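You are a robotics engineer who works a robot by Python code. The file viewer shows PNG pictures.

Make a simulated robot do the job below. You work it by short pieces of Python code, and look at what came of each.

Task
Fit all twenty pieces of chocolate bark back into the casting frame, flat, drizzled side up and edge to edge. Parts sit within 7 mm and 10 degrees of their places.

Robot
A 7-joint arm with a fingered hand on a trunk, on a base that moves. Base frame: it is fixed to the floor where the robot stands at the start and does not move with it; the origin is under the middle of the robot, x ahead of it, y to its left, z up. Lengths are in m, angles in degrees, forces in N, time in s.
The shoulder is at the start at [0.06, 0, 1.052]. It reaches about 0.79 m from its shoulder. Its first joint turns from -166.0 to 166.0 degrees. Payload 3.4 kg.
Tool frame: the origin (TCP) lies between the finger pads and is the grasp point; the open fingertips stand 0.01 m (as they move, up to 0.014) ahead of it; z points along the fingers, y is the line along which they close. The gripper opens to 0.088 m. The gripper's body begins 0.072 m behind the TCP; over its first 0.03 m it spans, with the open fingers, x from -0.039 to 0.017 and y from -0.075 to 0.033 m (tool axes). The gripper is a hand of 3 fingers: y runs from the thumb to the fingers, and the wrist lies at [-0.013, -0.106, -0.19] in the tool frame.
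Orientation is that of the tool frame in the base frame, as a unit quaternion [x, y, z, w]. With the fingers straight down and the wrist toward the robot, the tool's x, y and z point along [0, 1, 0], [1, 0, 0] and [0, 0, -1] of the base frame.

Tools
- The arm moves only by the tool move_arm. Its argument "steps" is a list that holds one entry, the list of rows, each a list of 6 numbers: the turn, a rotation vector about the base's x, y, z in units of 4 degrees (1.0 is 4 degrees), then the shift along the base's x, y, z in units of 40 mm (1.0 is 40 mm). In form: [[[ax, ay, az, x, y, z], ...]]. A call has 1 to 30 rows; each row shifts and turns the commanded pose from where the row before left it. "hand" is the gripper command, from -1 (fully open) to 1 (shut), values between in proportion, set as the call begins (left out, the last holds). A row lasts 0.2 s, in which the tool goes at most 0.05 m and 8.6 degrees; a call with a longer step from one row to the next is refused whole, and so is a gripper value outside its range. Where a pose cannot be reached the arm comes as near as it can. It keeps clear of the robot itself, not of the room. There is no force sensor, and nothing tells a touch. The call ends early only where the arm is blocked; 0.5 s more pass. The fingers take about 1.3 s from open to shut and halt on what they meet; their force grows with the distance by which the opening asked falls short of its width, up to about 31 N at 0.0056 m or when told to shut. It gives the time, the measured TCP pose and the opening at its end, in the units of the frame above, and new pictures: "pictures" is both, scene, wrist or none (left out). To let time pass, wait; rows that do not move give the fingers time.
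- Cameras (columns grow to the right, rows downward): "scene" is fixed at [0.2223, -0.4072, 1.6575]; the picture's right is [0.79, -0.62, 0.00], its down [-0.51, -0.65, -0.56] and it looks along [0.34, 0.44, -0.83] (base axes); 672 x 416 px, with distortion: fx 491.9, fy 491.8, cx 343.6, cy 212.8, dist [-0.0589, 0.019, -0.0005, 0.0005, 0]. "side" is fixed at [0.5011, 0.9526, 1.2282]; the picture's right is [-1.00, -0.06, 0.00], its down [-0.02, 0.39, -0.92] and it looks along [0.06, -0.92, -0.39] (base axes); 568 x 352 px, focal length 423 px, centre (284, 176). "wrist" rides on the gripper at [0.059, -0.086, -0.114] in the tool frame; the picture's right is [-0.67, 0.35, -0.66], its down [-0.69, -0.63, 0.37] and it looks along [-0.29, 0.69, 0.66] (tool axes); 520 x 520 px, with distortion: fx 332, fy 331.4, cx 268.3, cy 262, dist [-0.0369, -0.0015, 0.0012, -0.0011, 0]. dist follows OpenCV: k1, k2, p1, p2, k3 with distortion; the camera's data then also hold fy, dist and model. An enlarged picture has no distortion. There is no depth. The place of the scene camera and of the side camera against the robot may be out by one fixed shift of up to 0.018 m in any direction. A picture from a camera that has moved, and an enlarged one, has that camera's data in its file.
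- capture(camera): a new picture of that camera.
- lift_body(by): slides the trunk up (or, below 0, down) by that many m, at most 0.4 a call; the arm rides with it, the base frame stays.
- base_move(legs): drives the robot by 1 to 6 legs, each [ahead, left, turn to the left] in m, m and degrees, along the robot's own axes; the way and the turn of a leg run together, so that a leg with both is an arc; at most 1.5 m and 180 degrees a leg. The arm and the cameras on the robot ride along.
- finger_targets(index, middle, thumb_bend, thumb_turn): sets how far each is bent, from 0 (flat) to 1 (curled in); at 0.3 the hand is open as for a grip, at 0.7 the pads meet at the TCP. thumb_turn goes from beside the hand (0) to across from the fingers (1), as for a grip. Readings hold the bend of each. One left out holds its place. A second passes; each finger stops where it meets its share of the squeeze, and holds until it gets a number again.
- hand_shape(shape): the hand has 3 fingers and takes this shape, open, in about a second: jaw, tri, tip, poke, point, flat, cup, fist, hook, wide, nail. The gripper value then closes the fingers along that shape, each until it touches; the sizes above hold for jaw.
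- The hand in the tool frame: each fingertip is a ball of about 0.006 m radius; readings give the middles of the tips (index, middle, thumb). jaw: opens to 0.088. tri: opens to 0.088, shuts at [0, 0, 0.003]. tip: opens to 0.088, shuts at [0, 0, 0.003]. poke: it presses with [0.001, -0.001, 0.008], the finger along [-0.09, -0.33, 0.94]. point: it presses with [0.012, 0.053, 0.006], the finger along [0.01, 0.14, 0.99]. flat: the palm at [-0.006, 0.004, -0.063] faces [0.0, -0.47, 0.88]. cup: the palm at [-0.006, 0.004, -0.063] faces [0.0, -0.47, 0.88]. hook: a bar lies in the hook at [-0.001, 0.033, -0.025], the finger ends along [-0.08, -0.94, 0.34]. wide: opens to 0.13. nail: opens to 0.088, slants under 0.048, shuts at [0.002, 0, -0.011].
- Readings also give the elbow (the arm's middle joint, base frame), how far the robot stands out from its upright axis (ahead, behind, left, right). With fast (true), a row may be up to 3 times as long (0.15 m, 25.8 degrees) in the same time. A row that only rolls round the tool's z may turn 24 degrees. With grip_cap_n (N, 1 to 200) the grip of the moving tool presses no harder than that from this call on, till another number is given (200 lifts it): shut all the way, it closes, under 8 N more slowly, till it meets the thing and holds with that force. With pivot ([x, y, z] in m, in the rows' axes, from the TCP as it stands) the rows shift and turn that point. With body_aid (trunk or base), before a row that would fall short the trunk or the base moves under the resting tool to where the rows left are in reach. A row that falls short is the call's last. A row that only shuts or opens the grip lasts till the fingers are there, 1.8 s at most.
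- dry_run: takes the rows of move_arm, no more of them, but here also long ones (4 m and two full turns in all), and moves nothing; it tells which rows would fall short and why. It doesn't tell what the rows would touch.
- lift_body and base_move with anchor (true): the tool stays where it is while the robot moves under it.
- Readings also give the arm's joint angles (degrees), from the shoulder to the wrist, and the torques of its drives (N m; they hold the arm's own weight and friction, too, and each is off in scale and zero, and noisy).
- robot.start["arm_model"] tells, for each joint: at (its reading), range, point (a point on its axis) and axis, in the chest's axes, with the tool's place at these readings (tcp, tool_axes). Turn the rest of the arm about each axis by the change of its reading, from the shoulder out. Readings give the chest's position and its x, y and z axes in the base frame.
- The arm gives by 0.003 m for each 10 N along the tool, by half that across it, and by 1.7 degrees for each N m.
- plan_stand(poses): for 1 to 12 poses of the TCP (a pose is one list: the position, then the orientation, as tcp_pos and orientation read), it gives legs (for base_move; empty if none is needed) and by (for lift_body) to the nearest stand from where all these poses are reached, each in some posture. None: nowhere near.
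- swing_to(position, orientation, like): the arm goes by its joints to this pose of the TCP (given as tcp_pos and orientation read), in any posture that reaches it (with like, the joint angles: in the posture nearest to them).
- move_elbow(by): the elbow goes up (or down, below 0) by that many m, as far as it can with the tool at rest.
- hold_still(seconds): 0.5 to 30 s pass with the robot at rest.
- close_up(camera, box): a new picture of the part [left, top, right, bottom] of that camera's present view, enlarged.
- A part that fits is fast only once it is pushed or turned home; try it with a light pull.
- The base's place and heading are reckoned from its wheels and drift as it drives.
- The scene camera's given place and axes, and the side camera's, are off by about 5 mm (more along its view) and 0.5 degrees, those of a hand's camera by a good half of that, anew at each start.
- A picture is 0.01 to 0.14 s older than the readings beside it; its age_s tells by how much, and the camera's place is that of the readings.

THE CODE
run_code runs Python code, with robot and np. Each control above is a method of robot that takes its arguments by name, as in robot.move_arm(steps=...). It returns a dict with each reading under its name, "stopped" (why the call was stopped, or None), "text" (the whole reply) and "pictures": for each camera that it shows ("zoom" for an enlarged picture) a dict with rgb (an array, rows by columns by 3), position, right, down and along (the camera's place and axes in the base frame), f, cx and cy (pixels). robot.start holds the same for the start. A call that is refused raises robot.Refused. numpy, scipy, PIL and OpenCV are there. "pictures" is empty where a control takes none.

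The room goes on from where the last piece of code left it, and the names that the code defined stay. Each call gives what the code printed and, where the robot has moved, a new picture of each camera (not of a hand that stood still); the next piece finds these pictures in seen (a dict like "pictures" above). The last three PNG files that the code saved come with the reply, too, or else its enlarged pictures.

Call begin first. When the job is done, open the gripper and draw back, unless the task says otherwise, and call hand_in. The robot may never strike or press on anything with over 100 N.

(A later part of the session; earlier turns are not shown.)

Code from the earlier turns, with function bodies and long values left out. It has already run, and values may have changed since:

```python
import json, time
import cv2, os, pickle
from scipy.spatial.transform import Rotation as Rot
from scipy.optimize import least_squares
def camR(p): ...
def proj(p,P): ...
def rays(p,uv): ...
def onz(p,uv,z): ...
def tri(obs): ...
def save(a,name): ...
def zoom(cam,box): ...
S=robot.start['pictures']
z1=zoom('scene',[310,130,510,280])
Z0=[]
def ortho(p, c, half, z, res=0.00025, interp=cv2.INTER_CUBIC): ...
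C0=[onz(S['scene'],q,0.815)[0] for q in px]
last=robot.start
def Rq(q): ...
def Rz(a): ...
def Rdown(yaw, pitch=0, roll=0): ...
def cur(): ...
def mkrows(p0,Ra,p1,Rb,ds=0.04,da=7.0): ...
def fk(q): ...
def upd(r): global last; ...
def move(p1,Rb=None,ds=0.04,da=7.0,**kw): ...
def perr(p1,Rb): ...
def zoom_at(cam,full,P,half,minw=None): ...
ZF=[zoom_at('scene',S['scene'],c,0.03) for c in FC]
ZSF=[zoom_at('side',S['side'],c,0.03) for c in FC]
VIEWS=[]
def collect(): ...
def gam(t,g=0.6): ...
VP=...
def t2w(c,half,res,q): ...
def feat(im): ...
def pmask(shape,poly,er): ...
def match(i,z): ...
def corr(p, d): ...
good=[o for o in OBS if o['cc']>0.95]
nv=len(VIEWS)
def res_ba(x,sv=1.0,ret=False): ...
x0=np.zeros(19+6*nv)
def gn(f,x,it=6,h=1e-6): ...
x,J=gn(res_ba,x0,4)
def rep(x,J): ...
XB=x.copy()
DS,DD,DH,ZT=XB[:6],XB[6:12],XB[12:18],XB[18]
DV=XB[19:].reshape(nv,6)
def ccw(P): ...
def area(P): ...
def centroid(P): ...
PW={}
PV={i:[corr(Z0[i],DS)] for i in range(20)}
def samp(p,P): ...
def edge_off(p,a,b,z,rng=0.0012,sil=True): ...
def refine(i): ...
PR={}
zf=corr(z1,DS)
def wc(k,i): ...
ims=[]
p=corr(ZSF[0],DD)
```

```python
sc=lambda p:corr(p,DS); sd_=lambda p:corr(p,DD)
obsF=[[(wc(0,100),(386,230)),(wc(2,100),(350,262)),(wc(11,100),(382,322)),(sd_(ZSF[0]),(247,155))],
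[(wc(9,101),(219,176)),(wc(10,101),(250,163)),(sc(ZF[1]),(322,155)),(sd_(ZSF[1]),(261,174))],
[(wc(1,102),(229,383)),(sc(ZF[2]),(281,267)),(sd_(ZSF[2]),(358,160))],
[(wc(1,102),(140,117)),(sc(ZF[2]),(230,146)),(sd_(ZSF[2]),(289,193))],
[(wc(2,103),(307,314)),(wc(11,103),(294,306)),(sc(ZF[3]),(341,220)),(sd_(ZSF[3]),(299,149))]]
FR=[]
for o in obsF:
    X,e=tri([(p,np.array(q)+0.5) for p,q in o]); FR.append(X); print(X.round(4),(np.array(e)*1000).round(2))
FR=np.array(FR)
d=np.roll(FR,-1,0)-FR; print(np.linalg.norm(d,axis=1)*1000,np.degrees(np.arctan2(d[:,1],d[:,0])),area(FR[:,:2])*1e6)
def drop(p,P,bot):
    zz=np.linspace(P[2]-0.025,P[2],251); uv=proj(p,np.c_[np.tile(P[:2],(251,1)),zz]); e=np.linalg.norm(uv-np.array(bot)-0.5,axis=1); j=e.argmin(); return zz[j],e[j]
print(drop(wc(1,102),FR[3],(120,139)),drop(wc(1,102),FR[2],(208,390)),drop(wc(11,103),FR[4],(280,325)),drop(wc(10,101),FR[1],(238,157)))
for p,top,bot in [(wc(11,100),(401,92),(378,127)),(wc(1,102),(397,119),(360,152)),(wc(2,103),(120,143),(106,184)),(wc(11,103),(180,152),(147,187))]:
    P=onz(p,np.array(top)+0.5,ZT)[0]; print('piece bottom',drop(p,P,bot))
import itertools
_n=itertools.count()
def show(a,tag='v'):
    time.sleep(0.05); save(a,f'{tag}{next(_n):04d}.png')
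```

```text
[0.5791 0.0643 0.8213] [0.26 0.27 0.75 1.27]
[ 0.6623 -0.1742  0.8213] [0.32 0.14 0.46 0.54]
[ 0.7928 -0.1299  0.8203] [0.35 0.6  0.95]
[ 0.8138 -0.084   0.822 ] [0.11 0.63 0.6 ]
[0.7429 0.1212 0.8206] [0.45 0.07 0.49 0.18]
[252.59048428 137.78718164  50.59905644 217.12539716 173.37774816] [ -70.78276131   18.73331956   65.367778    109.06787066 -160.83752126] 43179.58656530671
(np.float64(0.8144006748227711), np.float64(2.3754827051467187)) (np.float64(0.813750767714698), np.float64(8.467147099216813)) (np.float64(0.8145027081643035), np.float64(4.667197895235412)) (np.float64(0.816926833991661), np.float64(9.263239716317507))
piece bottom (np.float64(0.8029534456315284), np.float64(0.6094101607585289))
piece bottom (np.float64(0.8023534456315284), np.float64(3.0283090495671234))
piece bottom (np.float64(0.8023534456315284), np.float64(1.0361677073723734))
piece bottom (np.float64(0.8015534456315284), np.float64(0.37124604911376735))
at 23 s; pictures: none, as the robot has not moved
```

```python
TH=0.012
def R2(a): c,s=np.cos(a),np.sin(a); return np.array([[c,-s],[s,c]])
CEN={i:centroid(PR[i]) for i in range(20)}
POLY={i:PR[i]-CEN[i] for i in range(20)}
TRES=0.0002; THALF=0.05
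TEX={i:ortho(corr(Z0[i],DS),CEN[i],THALF,ZT,res=TRES) for i in range(20)}
def l2t(P): P=np.array(P); return np.stack([(THALF-P[...,1])/TRES-0.5,(THALF-P[...,0])/TRES-0.5],-1)
def offs(P,d):
    t=np.roll(P,-1,0)-P; t/=np.linalg.norm(t,axis=1,keepdims=True); n=np.c_[t[:,1],-t[:,0]]; n0=np.roll(n,1,0)
    return P+d*(n+n0)/(1+(n*n0).sum(1,keepdims=True))
# frame coordinates: origin at centre, X away from the robot, Y to the left
ang=np.radians(19.13); FO=(FR[1,:2]+FR[4,:2])/2
FL=(FR[:,:2]-FO)@R2(ang); print(FO,FL*1000)
HX,HY,CUT=0.0867,0.1263,0.0357
FP=ccw(np.array([[-HX,HY],[-HX,-HY],[HX-CUT,-HY],[HX,-HY+CUT],[HX,HY]]))
G=0.0007
PO={i:offs(POLY[i],G) for i in range(20)}
def prof(i,e):
    a,b=POLY[i][e],POLY[i][(e+1)%len(POLY[i])]; L=np.linalg.norm(b-a); t=(b-a)/L; n=np.array([t[1],-t[0]])
    s=np.linspace(0.03,0.97,60)*L; uv=l2t(a+s[:,None]*t-n*0.0009).astype(np.float32)
    c=cv2.remap(TEX[i],uv[None,:,0],uv[None,:,1],cv2.INTER_LINEAR)[0].astype(float)
    base=np.median(TEX[i][pmask((500,500),l2t(POLY[i]),5)>0],axis=0)
    w=np.clip((c[:,2]-base[2])/110,0,1); o=np.clip((c[:,0]-base[0])/90,0,1)*(1-w)
    return cv2.GaussianBlur(np.stack([w,o]),(0,0),sigmaX=max(0.5,0.0015/L*60),sigmaY=0.01)
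E=[(i,e) for i in range(20) for e in range(len(POLY[i]))]
PF={k:prof(*k) for k in E}
EL={(i,e):np.linalg.norm(PO[i][(e+1)%len(PO[i])]-PO[i][e]) for i,e in E}
def tcost(a,b):
    A,B=PF[a],PF[b][:,::-1]; return np.abs(A-B).sum()/(A.sum()+B.sum()+3)
def xf(P,s): return P@R2(s[2]).T+s[:2]
def inter(P,Q):
    a,_=cv2.intersectConvexConvex((P*1000).astype(np.float32),(Q*1000).astype(np.float32)); return a
def place_on(i,e,a,b):
    p,q=PO[i][e],PO[i][(e+1)%len(PO[i])]
    th=np.arctan2(*(a-b)[::-1])-np.arctan2(*(q-p)[::-1]); t=(a+b)/2-R2(th)@((p+q)/2); return np.r_[t,th]
def matches(i,s,pl):
    P=xf(PO[i],s); out=[]
    for j,sj in pl.items():
        if j==i or np.linalg.norm(sj[:2]-s[:2])>0.09: continue
        Q=xf(PO[j],sj)
        D=np.linalg.norm(P[:,None]-np.roll(Q,-1,0)[None],axis=2)+np.linalg.norm(np.roll(P,-1,0)[:,None]-Q[None],axis=2)
        e,f=np.unravel_index(D.argmin(),D.shape)
        if D[e,f]<0.007: out.append((j,e,f,D[e,f]))
    return out
e3=int(np.argmin([abs(EL[(3,e)]-0.05) for e in range(6)]))
FI=offs(FP,-0.0005)
k=int(np.argmin([abs(np.linalg.norm(FI[(k+1)%5]-FI[k])-0.05) for k in range(5)]))
beam=[(0,{3:place_on(3,e3,FI[(k+1)%5],FI[k])})]
FBIG=offs(FP,0.003)
t0=time.time()
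for step in range(19):
    nb={}
    for sc_,pl in beam:
        PP={j:xf(PO[j],s) for j,s in pl.items()}
        for j,Q in PP.items():
            for f in range(len(Q)):
                if EL[(j,f)]<0.018: continue
                for (i,e) in E:
                    if i in pl or abs(EL[(i,e)]-EL[(j,f)])>0.002: continue
                    s=place_on(i,e,Q[f],Q[(f+1)%len(Q)]); P=xf(PO[i],s)
                    if area(P)*1e6-inter(P,FBIG)>25: continue
                    if any(np.linalg.norm(pl[m][:2]-s[:2])<0.09 and inter(P,PP[m])>70 for m in pl): continue
                    ms=matches(i,s,pl); g=sum((0.8-tcost((i,a),(m,b)))*min(EL[(i,a)],0.04)*100-d*100 for m,a,b,d in ms)
                    key=frozenset((m,round(v[0]/0.02),round(v[1]/0.02)) for m,v in list(pl.items())+[(i,s)])
                    if key not in nb or nb[key][0]<sc_+g: nb[key]=(sc_+g,{**pl,i:s})
    if not nb: print('stuck',step); break
    beam=sorted(nb.values(),key=lambda t:-t[0])[:12]
print(time.time()-t0,[round(b[0],1) for b in beam],list(beam[0][1]))
SOL=beam[0][1]
def render(pl,res=0.0002,lab=True):
    hx,hy=0.095,0.135; nr,nc=int(2*hx/res),int(2*hy/res); im=np.full((nr,nc,3),210,np.uint8)
    w2=lambda P:np.stack([(hy-P[...,1])/res-0.5,(hx-P[...,0])/res-0.5],-1)
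    r,c=np.mgrid[0:nr,0:nc]; Wd=np.stack([hx-(r+0.5)*res,hy-(c+0.5)*res],-1)
    for i,s in pl.items():
        uv=l2t((Wd-s[:2])@R2(s[2])).astype(np.float32); t=cv2.remap(TEX[i],uv[...,0],uv[...,1],cv2.INTER_LINEAR)
        m=pmask((nr,nc),w2(xf(POLY[i],s)),0)>0; im[m]=t[m]
    cv2.polylines(im,[w2(FP).round().astype(np.int32)],True,(0,0,0),1)
    if lab:
        for i,s in pl.items(): cv2.putText(im,str(i),tuple((w2(s[:2])+[-15,10]).astype(int).tolist()),0,1,(80,200,255),2)
    return im,w2
show(render(SOL)[0])
```

```text
[ 0.70258286 -0.02647755] [[ -86.88053655  126.24595099]
 [ -86.49594184 -126.34423137]
 [  51.28373572 -127.29814765]
 [  86.26050433  -90.77653767]
 [  86.49594184  126.34423137]]
stuck 18
3.466695547103882 [np.float64(33.7)] [3, 15, 1, 11, 14, 0, 19, 9, 6, 2, 17, 12, 13, 4, 10, 5, 8, 18, 7]
at 23 s; pictures: v0000.png
```

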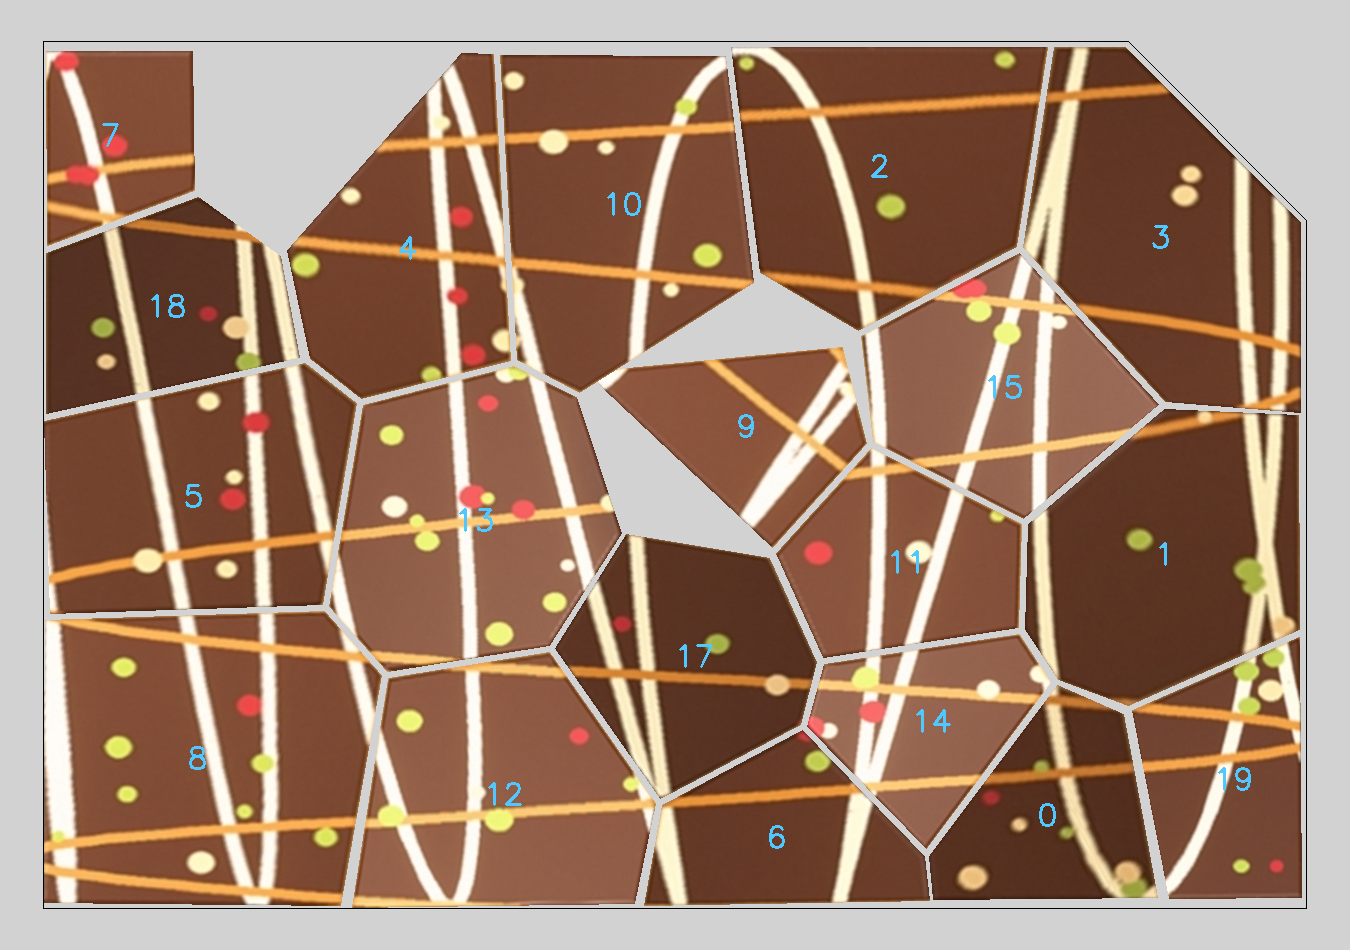

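```python
pl={k:v for k,v in SOL.items() if k!=9}
for i in (16,9):
    best=None
    for j,sj in pl.items():
        Q=xf(PO[j],sj)
        for f in range(len(Q)):
            for e in range(len(PO[i])):
                if abs(EL[(i,e)]-EL[(j,f)])>0.004: continue
                s=place_on(i,e,Q[f],Q[(f+1)%len(Q)]); P=xf(PO[i],s)
                c=area(P)*1e6-inter(P,FBIG)+sum(inter(P,xf(PO[m],pl[m])) for m in pl)
                if best is None or c<best[0]: best=(c,s)
    print(i,best); pl[i]=best[1]
ADJ=[]
for i in range(20):
    for j,e,f,d in matches(i,pl[i],pl):
        if j>i: ADJ.append((i,e,j,f))
WALL=[]
for i in range(20):
    P=xf(POLY[i],pl[i])
    for e in range(len(P)):
        for k in range(5):
            a,b=FP[k],FP[(k+1)%5]; t=(b-a)/np.linalg.norm(b-a); n=np.array([-t[1],t[0]])
            if abs((P[e]-a)@n)<0.004 and abs((P[(e+1)%len(P)]-a)@n)<0.004: WALL.append((i,e,k))
print(len(ADJ),len(WALL),len(E),2*len(ADJ)+len(WALL))
def gaps(x):
    s=x[:60].reshape(20,3); PP=[xf(POLY[i],s[i]) for i in range(20)]; g1=[];g2=[]
    for i,e,j,f in ADJ:
        a,b=PP[i][e],PP[i][(e+1)%len(PP[i])]; c,d=PP[j][f],PP[j][(f+1)%len(PP[j])]
        t=(b-a)+(c-d); t/=np.linalg.norm(t); n=np.array([t[1],-t[0]]); g1+=[(d-a)@n,(c-b)@n]
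    for i,e,k in WALL:
        a,b=FP[k],FP[(k+1)%5]; t=(b-a)/np.linalg.norm(b-a); n=np.array([-t[1],t[0]])
        g2+=[(PP[i][e]-a)@n,(PP[i][(e+1)%len(PP[i])]-a)@n]
    return np.array(g1),np.array(g2)
def rs(x):
    g1,g2=gaps(x); return np.r_[g1-x[60],g2-x[61]]*1000
xs,_=gn(rs,np.r_[np.array([pl[i] for i in range(20)]).ravel(),0.0014,0.001],5)
g1,g2=gaps(xs); print('gap',xs[60:]*1000,g1.std()*1000,g2.std()*1000,g1.min(),g1.max(),g2.min(),g2.max())
SOL={i:xs[3*i:3*i+3] for i in range(20)}
show(render(SOL)[0])
for i in range(20): print(i,(SOL[i][:2]*1000).round(1),'turn',round((np.degrees(SOL[i][2]+ang)+180)%360-180,1))
pickle.dump(dict(POLY=POLY,CEN=CEN,TEX=TEX,SOL=SOL,XB=XB,FO=FO,ang=ang,FP=FP,ADJ=ADJ,WALL=WALL),open('data1.pkl','wb'))
```

```text
16 (np.float64(64.11838017064201), array([ 0.01036322, -0.01102244,  0.83315419]))
9 (np.float64(12.296393255518524), array([0.06998992, 0.07598449, 1.41804956]))
43 19 105 105
gap [1.08242003 1.84322012] 0.15987399041271447 0.17139401041988497 0.0006918635918415501 0.0016612974120091474 0.0013463010566776151 0.002363886216115982
0 [-68.1 -75.7] turn -95.1
1 [-16.4 -98.7] turn -173.4
2 [ 60.9 -42. ] turn 168.3
3 [ 46.9 -97.7] turn 25.8
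4 [45.9 51.6] turn 162.2
5 [-3.6 94.1] turn -105.6
6 [-72.  -21.3] turn 88.3
7 [ 67.9 110.7] turn 112.8
8 [-55.8  92.8] turn -131.6
9 [70.2 75. ] turn 100.5
10 [55. 11.] turn 85.3
11 [-17.8 -45.6] turn -83.2
12 [-62.7  34.5] turn -31.5
13 [-8.2 40. ] turn 35.9
14 [-49.4 -50.4] turn -95.7
15 [ 16.9 -64.9] turn 97.8
16 [ 10.7 -12. ] turn 65.9
17 [-35.7  -3.6] turn -98.5
18 [ 34.1 101.2] turn 78.5
19 [ -61.3 -109.9] turn 9.6
at 23 s; pictures: v0001.png
```

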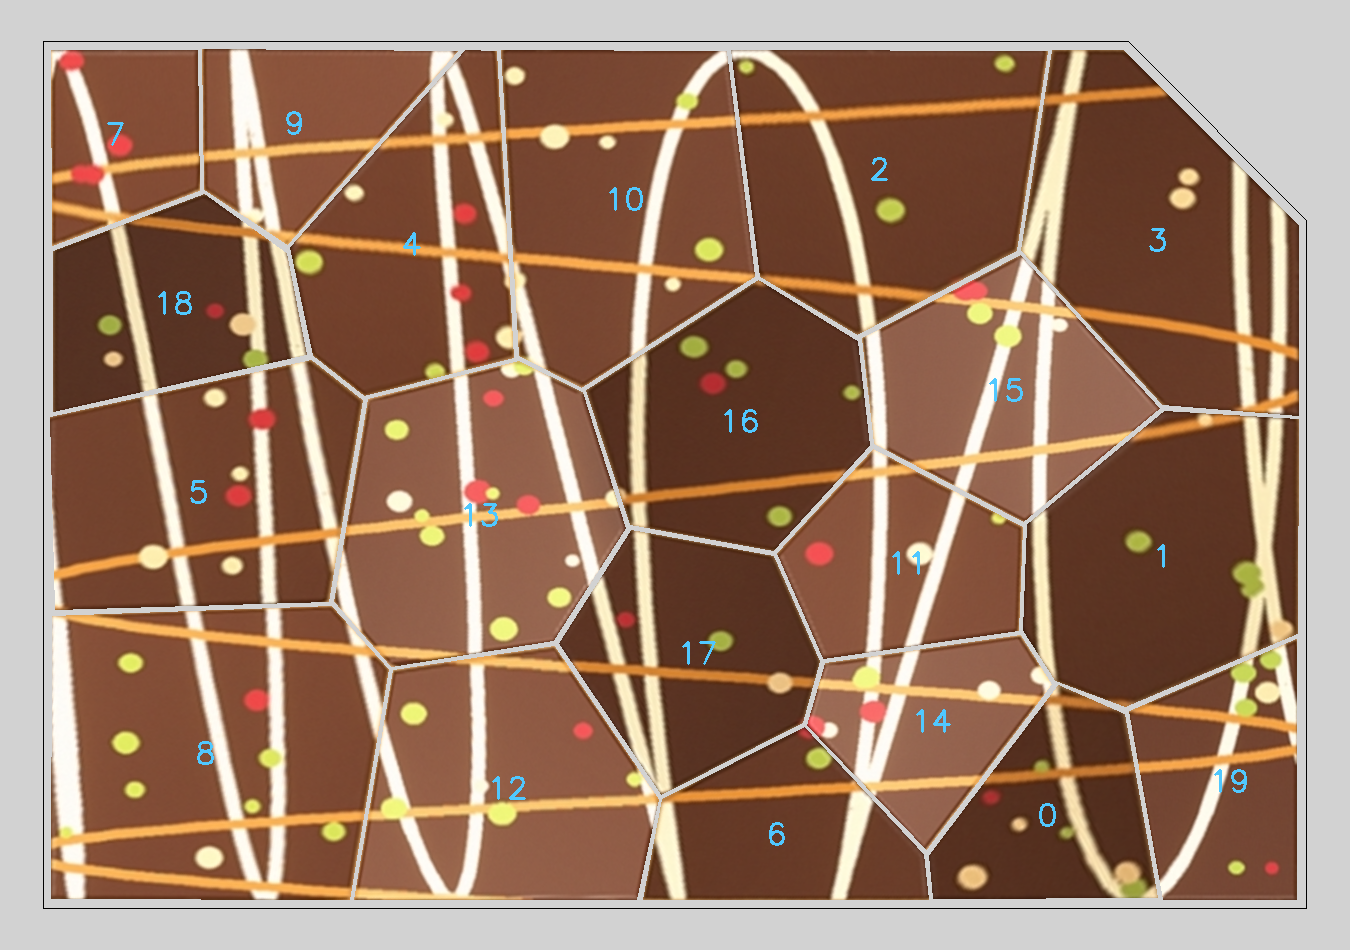

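```python
move([0.50,0.15,0.95],Rdown(0,0))
HS={}
rows_im=[]
ZR=[[0.]*6]
for shp in ('jaw','tri','tip','nail'):
    upd(robot.hand_shape(shape=shp)); ims=[]
    for h in (-0.7,-0.35,0.0,0.35):
        r=upd(robot.move_arm(steps=[ZR],hand=h))
        print(shp,h,r['opening'],r['bend'],r['fingertips'],r['time_s'])
        p,R=cur()
        ims.append(zoom_at('side',sd_(S['side']),p+[0,0,0.03],0.06)['rgb'][:,84:484])
    rows_im.append(np.hstack(ims))
show(np.vstack(rows_im))
```

```text
jaw -0.7 0.0738 [0.37, 0.36, 0.37, 0.98] [[0.0048, 0.0423, 0.0041], [-0.0086, 0.0425, 0.0038], [-0.0002, -0.0421, 0.0027]] 27.5
jaw -0.35 0.0604 [0.43, 0.43, 0.43, 0.99] [[0.0045, 0.0355, 0.0039], [-0.0083, 0.0358, 0.0039], [-0.0002, -0.0351, 0.0033]] 28.7
jaw 0.0 0.043 [0.5, 0.5, 0.51, 1.0] [[0.0048, 0.0278, 0.0034], [-0.0093, 0.0282, 0.0027], [0.0004, -0.0283, 0.0035]] 30.1
jaw 0.35 0.0262 [0.59, 0.58, 0.59, 1.0] [[0.0051, 0.0192, 0.0029], [-0.009, 0.0196, 0.0027], [0.0002, -0.0186, 0.002]] 31.4
tri -0.7 0.0758 [0.37, 0.38, 0.36, 0.99] [[0.0066, 0.0428, 0.0034], [-0.007, 0.0408, 0.004], [-0.0005, -0.0385, 0.0041]] 33.4
tri -0.35 0.0613 [0.43, 0.44, 0.42, 0.99] [[0.0066, 0.0354, 0.0039], [-0.0073, 0.0344, 0.003], [-0.0004, -0.0355, 0.0031]] 34.8
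tri 0.0 0.0434 [0.5, 0.5, 0.51, 1.0] [[0.0071, 0.0285, 0.0028], [-0.007, 0.0281, 0.0028], [0.0, -0.0293, 0.0028]] 36.4
tri 0.35 0.0272 [0.57, 0.57, 0.59, 1.0] [[0.0078, 0.0194, 0.0032], [-0.0069, 0.0198, 0.003], [0.0006, -0.019, 0.0016]] 37.8
tip -0.7 0.0761 [0.34, 0.93, 0.37, 0.98] [[0.0007, 0.0433, 0.0031], [-0.0079, -0.0035, -0.0401], [-0.0001, -0.0445, 0.002]] 39.4
tip -0.35 0.0581 [0.43, 0.93, 0.42, 1.0] [[0.0003, 0.0352, 0.0029], [-0.0079, -0.0033, -0.0393], [0.0008, -0.0349, 0.0029]] 40.4
tip 0.0 0.0429 [0.5, 0.93, 0.5, 1.0] [[-0.0007, 0.0272, 0.0029], [-0.0088, -0.0034, -0.0401], [-0.0002, -0.0284, 0.0026]] 41.5
tip 0.35 0.0298 [0.57, 0.93, 0.56, 1.0] [[-0.0004, 0.02, 0.0036], [-0.0077, -0.0027, -0.0388], [-0.0003, -0.022, 0.0025]] 42.8
nail -0.7 0.0735 [0.52, 0.95, 0.4, 1.0] [[0.0005, 0.0233, 0.0061], [-0.0074, -0.0032, -0.0426], [0.0, -0.0235, 0.0037]] 44.8
nail -0.35 0.0592 [0.46, 0.93, 0.38, 1.0] [[0.0004, 0.035, -0.0039], [-0.0073, -0.0033, -0.0389], [0.0007, -0.036, -0.0038]] 45.9
nail 0.0 0.0424 [0.58, 0.93, 0.38, 1.0] [[0.0006, 0.027, -0.01], [-0.0065, -0.0032, -0.0395], [-0.0001, -0.0282, -0.011]] 47.1
nail 0.35 0.0283 [0.68, 0.93, 0.5, 1.0] [[0.0002, 0.0201, -0.0107], [-0.0068, -0.0025, -0.0386], [0.001, -0.0208, -0.0113]] 48.6
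at 49 s; pictures: scene, wrist, side, v0002.png
```

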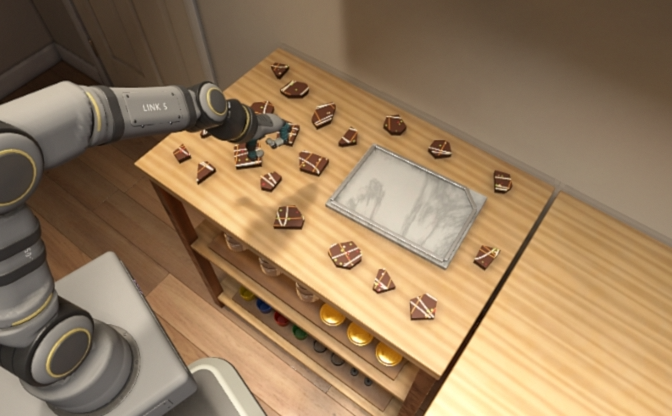

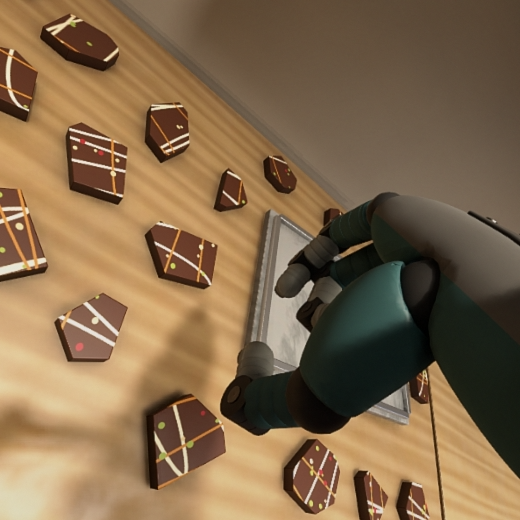

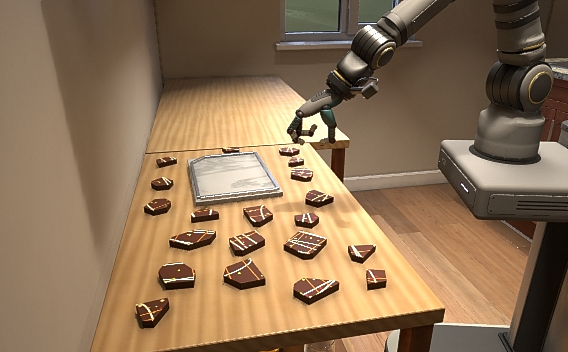

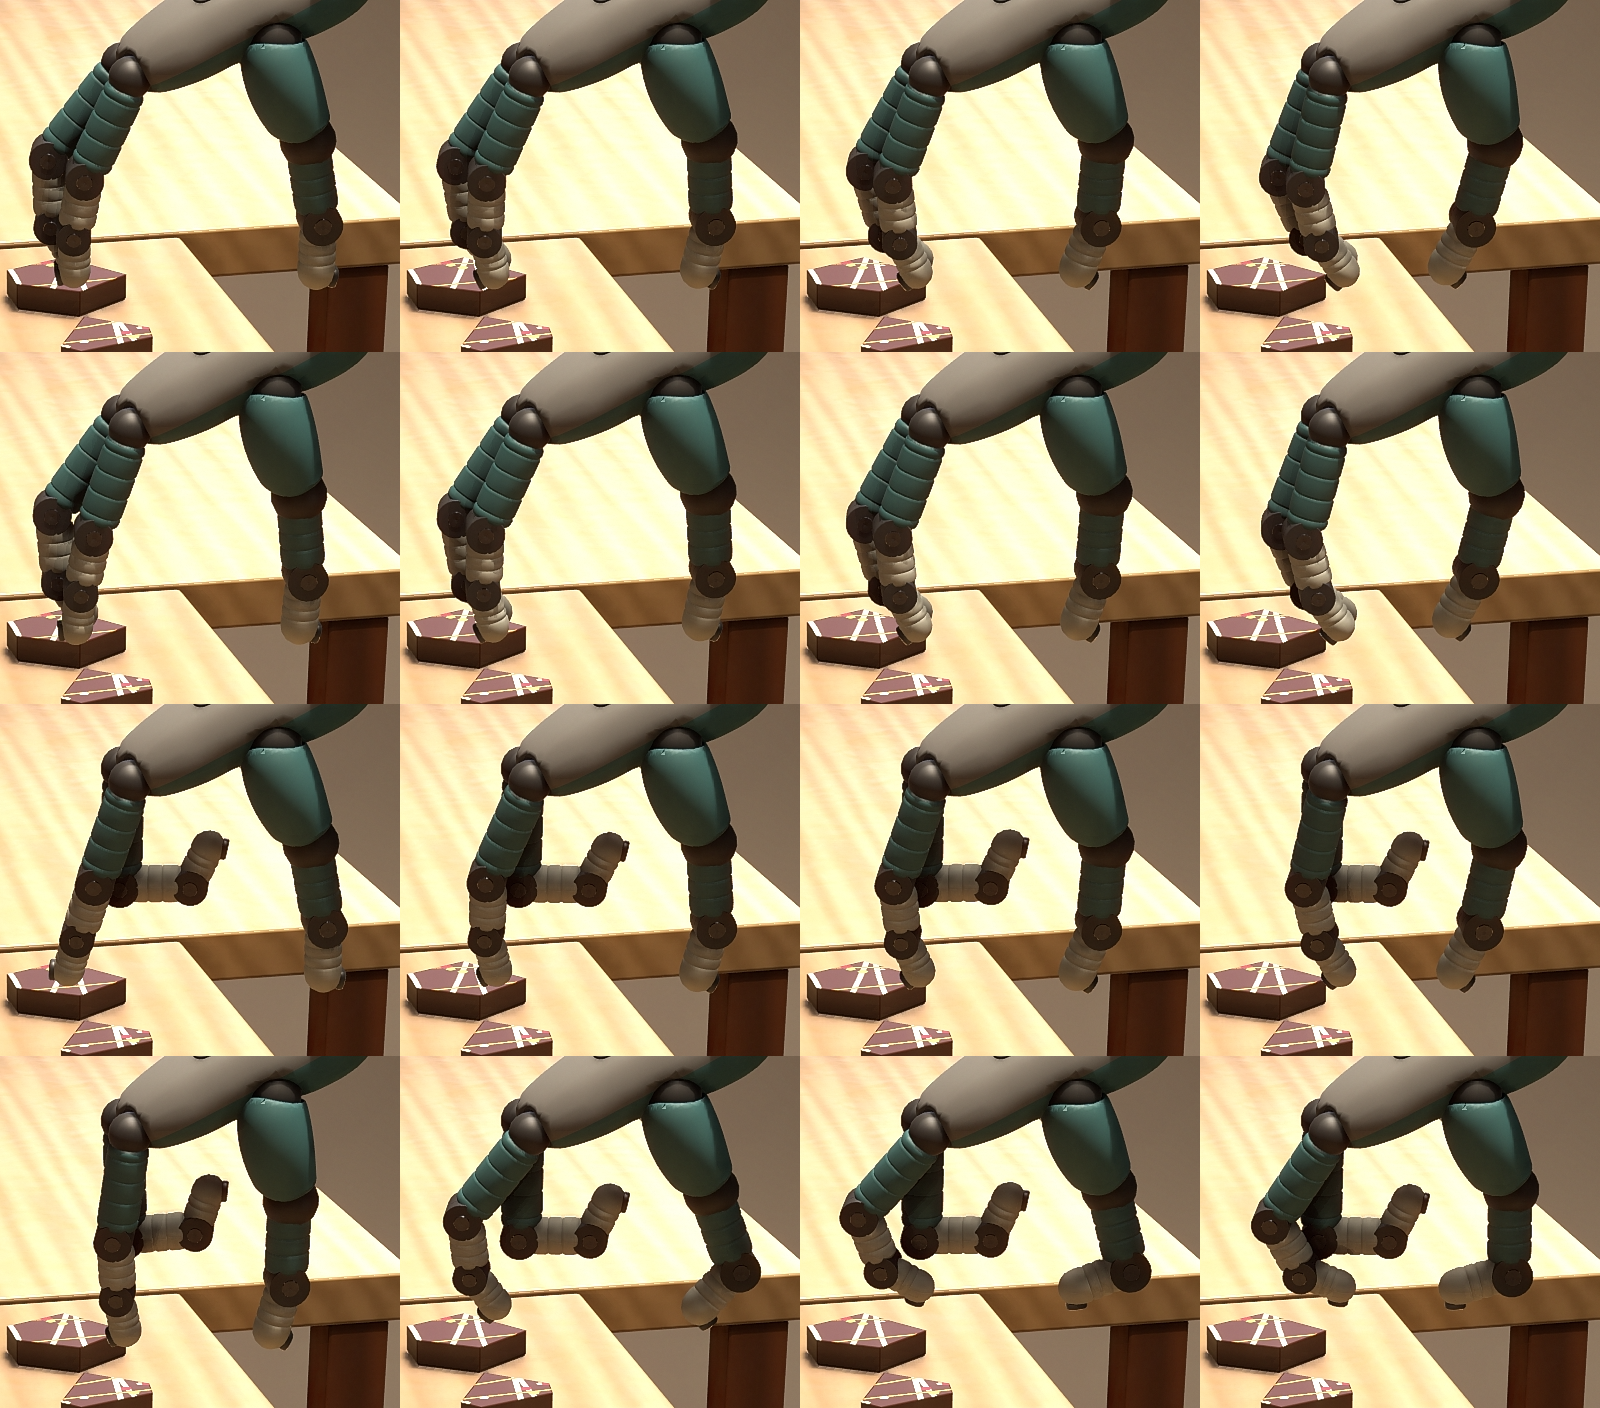

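```python
upd(robot.hand_shape(shape='tri'))
upd(robot.move_arm(steps=[ZR],hand=0.0))
for k in range(4):
    r=upd(robot.hold_still(seconds=0.5)); print(r['opening'],r['fingertips'],r['tcp_pos'],r['joint torques'])
a=zoom('scene',[60,230,360,416]); b=zoom('side',[360,120,568,352])
show(a['rgb']); show(b['rgb']); show(np.hstack([VIEWS[0]['full']['rgb'],VIEWS[4]['full']['rgb']]))
ZA,ZB=a,b
```

```text
0.0442 [[0.007, 0.028, 0.003], [-0.0083, 0.0281, 0.0027], [-0.0003, -0.0274, 0.0021]] [0.5009, 0.1499, 0.9499] [0.22, -8.64, -0.28, -4.73, -0.06, -0.24, 0.05]
0.0442 [[0.007, 0.028, 0.003], [-0.0083, 0.0281, 0.0027], [-0.0003, -0.0274, 0.0021]] [0.5009, 0.1499, 0.9499] [0.24, -8.38, -0.17, -4.86, -0.01, -0.25, 0.05]
0.0442 [[0.007, 0.028, 0.003], [-0.0083, 0.0281, 0.0027], [-0.0003, -0.0274, 0.0021]] [0.5009, 0.1499, 0.9499] [0.25, -8.29, -0.27, -4.72, -0.07, -0.23, 0.02]
0.0442 [[0.007, 0.028, 0.003], [-0.0083, 0.0281, 0.0027], [-0.0003, -0.0274, 0.0021]] [0.5009, 0.1499, 0.9499] [-0.01, -8.4, -0.14, -4.89, -0.05, -0.23, 0.03]
at 53 s; pictures: scene, wrist, side, v0003.png, v0004.png, v0005.png
```

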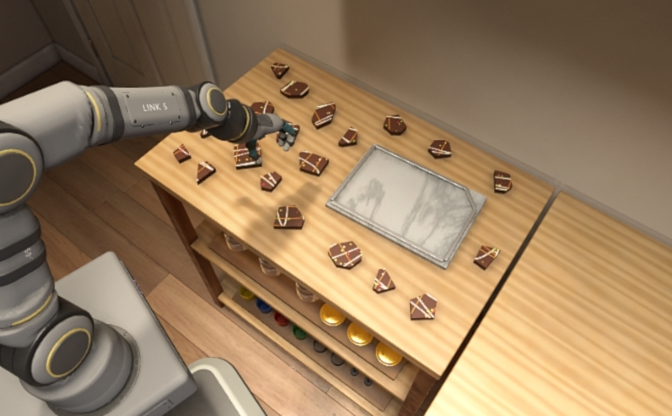

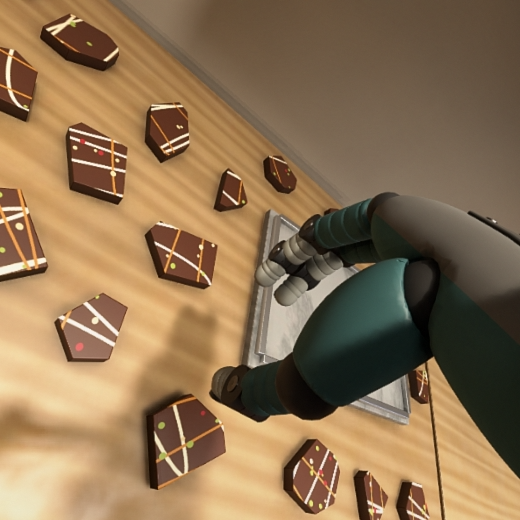

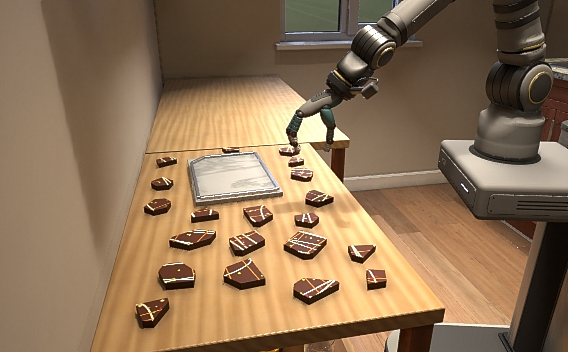

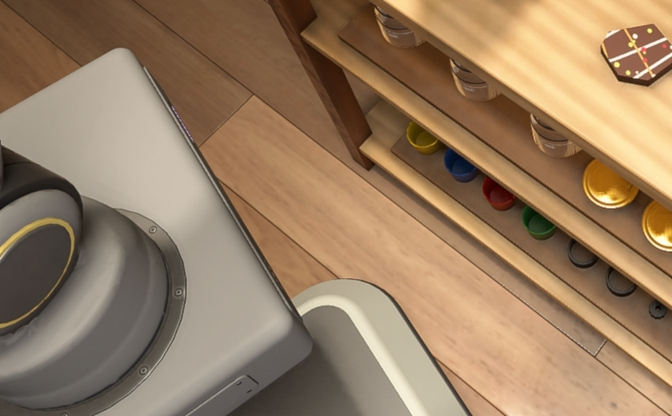

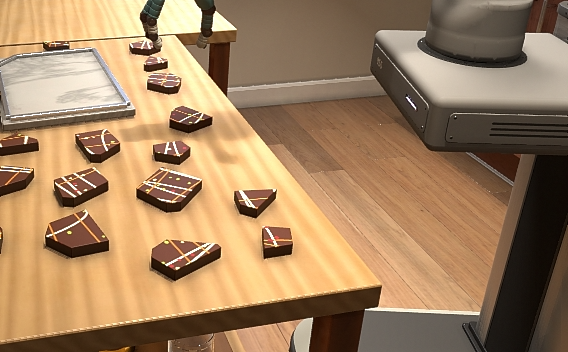

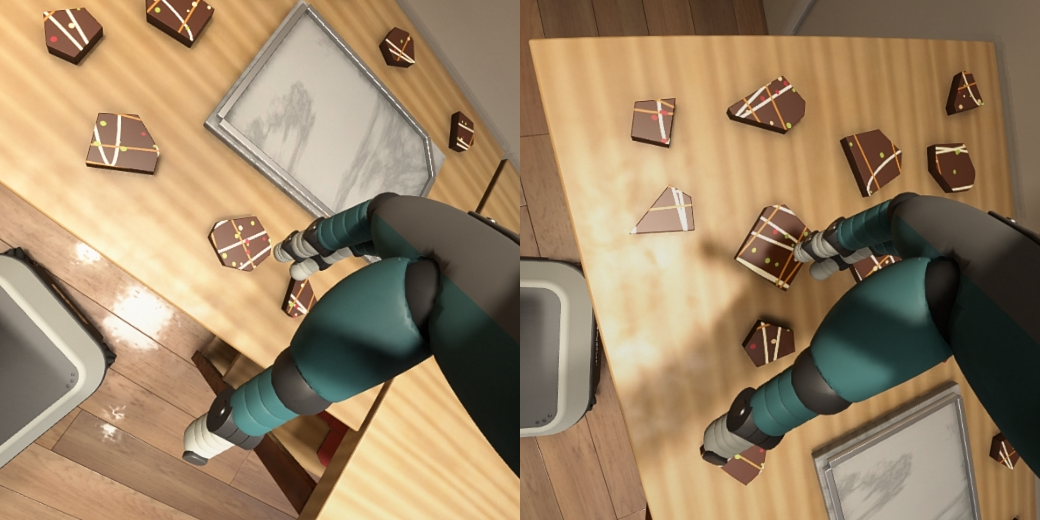

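```python
ZTAB=ZT-TH; ZSLAB=0.8145
w0=corr(VIEWS[0]['full'],DH); w4=corr(VIEWS[4]['full'],DH)
for z in (0.1,0.2,0.25,0.3):
    print(z,onz(w0,[(60,295),(103,360),(50,425),(5,255)],z)[:,:2].round(3).tolist(),onz(w4,[(70,330),(60,410),(20,260)],z)[:,:2].round(3).tolist(),onz(sc(ZA),[(425,350),(345,280)],z)[:,:2].round(3).tolist())
print('chest',tri([(sc(ZA),(125,50)),(sd_(ZB),(432,100))]),tri([(sc(ZA),(303,335)),(sd_(ZB),(378,32))]))
TE=onz(sc(S['scene']),[(135,163),(441,372),(279,49),(556,187)],ZTAB); print(TE)
print('leg foot',onz(sc(ZA),[(368,168)],0.0))
t=TE[1,:2]-TE[0,:2]; t/=np.linalg.norm(t); NT=np.array([-t[1],t[0]]); print(NT,np.degrees(np.arctan2(NT[1],NT[0])),TE[:,:2]@NT, onz(sc(ZA),[(368,168)],0.0)[0,:2]@NT)
```

```text
0.1 [[0.239, 0.036], [0.211, -0.177], [0.007, -0.228], [0.204, 0.197]] [[0.219, 0.028], [0.202, -0.196], [0.095, 0.212]] [[0.242, 0.07], [0.203, 0.226]]
0.2 [[0.257, 0.033], [0.231, -0.16], [0.047, -0.205], [0.225, 0.179]] [[0.238, 0.053], [0.223, -0.148], [0.126, 0.219]] [[0.241, 0.039], [0.205, 0.185]]
0.25 [[0.266, 0.031], [0.242, -0.151], [0.067, -0.194], [0.236, 0.169]] [[0.248, 0.066], [0.233, -0.125], [0.142, 0.222]] [[0.241, 0.024], [0.206, 0.165]]
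0.3 [[0.275, 0.03], [0.252, -0.142], [0.088, -0.183], [0.247, 0.16]] [[0.258, 0.078], [0.244, -0.101], [0.158, 0.226]] [[0.241, 0.009], [0.207, 0.144]]
chest (array([0.17549056, 0.17821112, 0.887646  ]), [np.float64(0.0030707657533315543), np.float64(0.003070765753331594)]) (array([ 0.17196295, -0.10713536,  0.88496878]), [np.float64(0.004498017671412337), np.float64(0.004498017671412379)])
[[ 0.30102558  0.42836812  0.80255345]
 [ 0.51279003 -0.32355063  0.80255345]
 [ 0.77459282  0.5548608   0.80255345]
 [ 0.98766697 -0.1954372   0.80255345]]
leg foot [[0.32330474 0.40468271 0.        ]]
[0.96255502 0.27108638] 15.728923159901672 [0.40587845 0.40587845 0.89600342 0.89770344] 0.42090257614777593
at 53 s; pictures: none, as the robot has not moved
```

```python
def T4(R,t): T=np.eye(4); T[:3,:3]=R; T[:3,3]=t; return T
def inv(T): return T4(T[:3,:3].T,-T[:3,:3].T@T[:3,3])
def camT(p): return T4(camR(p).T,p['position'])
def withT(p,T):
    q=dict(p); q['position']=T[:3,3].copy(); q['right'],q['down'],q['along']=T[:3,:3].T; return q
def tcpT(r): return T4(Rq(r['orientation']),r['tcp_pos'])
def ap(T,P): return np.asarray(P)@T[:3,:3].T+T[:3,3]
Hs=[inv(tcpT(V['r']))@camT(V['full']) for V in VIEWS]
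print(np.array([np.r_[H[:3,3]*1000,Rot.from_matrix(H[:3,:3]@Hs[0][:3,:3].T).as_rotvec(degrees=True)] for H in Hs]).round(2))
HEN=T4(Rot.from_matrix([H[:3,:3] for H in Hs]).mean().as_matrix(),np.mean([H[:3,3] for H in Hs],0))
def circ(im,p,P,r,col=(0,255,255),s=1):
    uv=proj(p,P)[0]; d=np.linalg.norm(P-p['position']); 
    cv2.circle(im,tuple(((uv*s-0.5)*16).round().astype(int).tolist()),int(round(r*p['f']/d*s*16)),col,1,cv2.LINE_AA,4)
move([0.50,-0.02,0.87],Rdown(-20,0),hand=-0.3)
upd(robot.hold_still(seconds=0.5))
T=tcpT(last); tips=ap(T,last['fingertips']); print(last['fingertips'],last['opening'])
fw=robot.capture(camera='wrist')['pictures']['wrist']
ims=[]
for cam,full,cf,half in (('scene',sc(S['scene']),sc,0.03),('side',sd_(S['side']),sd_,0.03),('wrist',corr(fw,DH),lambda p:corr(p,DH),0.045)):
    z=zoom_at(cam,full,T[:3,3],half); p=cf(z); im=cv2.resize(z['rgb'],None,fx=2,fy=2,interpolation=cv2.INTER_CUBIC)
    for t in tips: circ(im,p,t,0.0062,s=2)
    show(im); ims.append(p)
```

```text
[[  58.71  -84.14 -114.94    0.      0.      0.  ]
 [  57.71  -84.57 -114.42   -0.03    0.08    0.02]
 [  57.22  -85.47 -113.12    0.08    0.09   -0.05]
 [  56.19  -86.02 -116.07   -0.02    0.05   -0.  ]
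 [  57.56  -84.87 -115.62    0.14    0.04   -0.03]
 [  57.18  -86.06 -114.49    0.01    0.04    0.01]
 [  58.08  -85.19 -113.5     0.09    0.17    0.06]
 [  57.48  -85.65 -114.66    0.15   -0.02    0.1 ]
 [  58.73  -84.63 -113.86    0.01    0.2    -0.07]
 [  57.14  -82.81 -114.95   -0.03    0.06    0.03]
 [  57.56  -84.63 -114.52    0.12    0.13   -0.  ]
 [  57.02  -84.42 -113.99    0.02    0.14   -0.04]]
[[0.0076, 0.0347, 0.0024], [-0.0082, 0.034, 0.0035], [-0.0001, -0.0355, 0.0027]] 0.0564
at 55 s; pictures: scene, wrist, side, v0006.png, v0007.png, v0008.png
```

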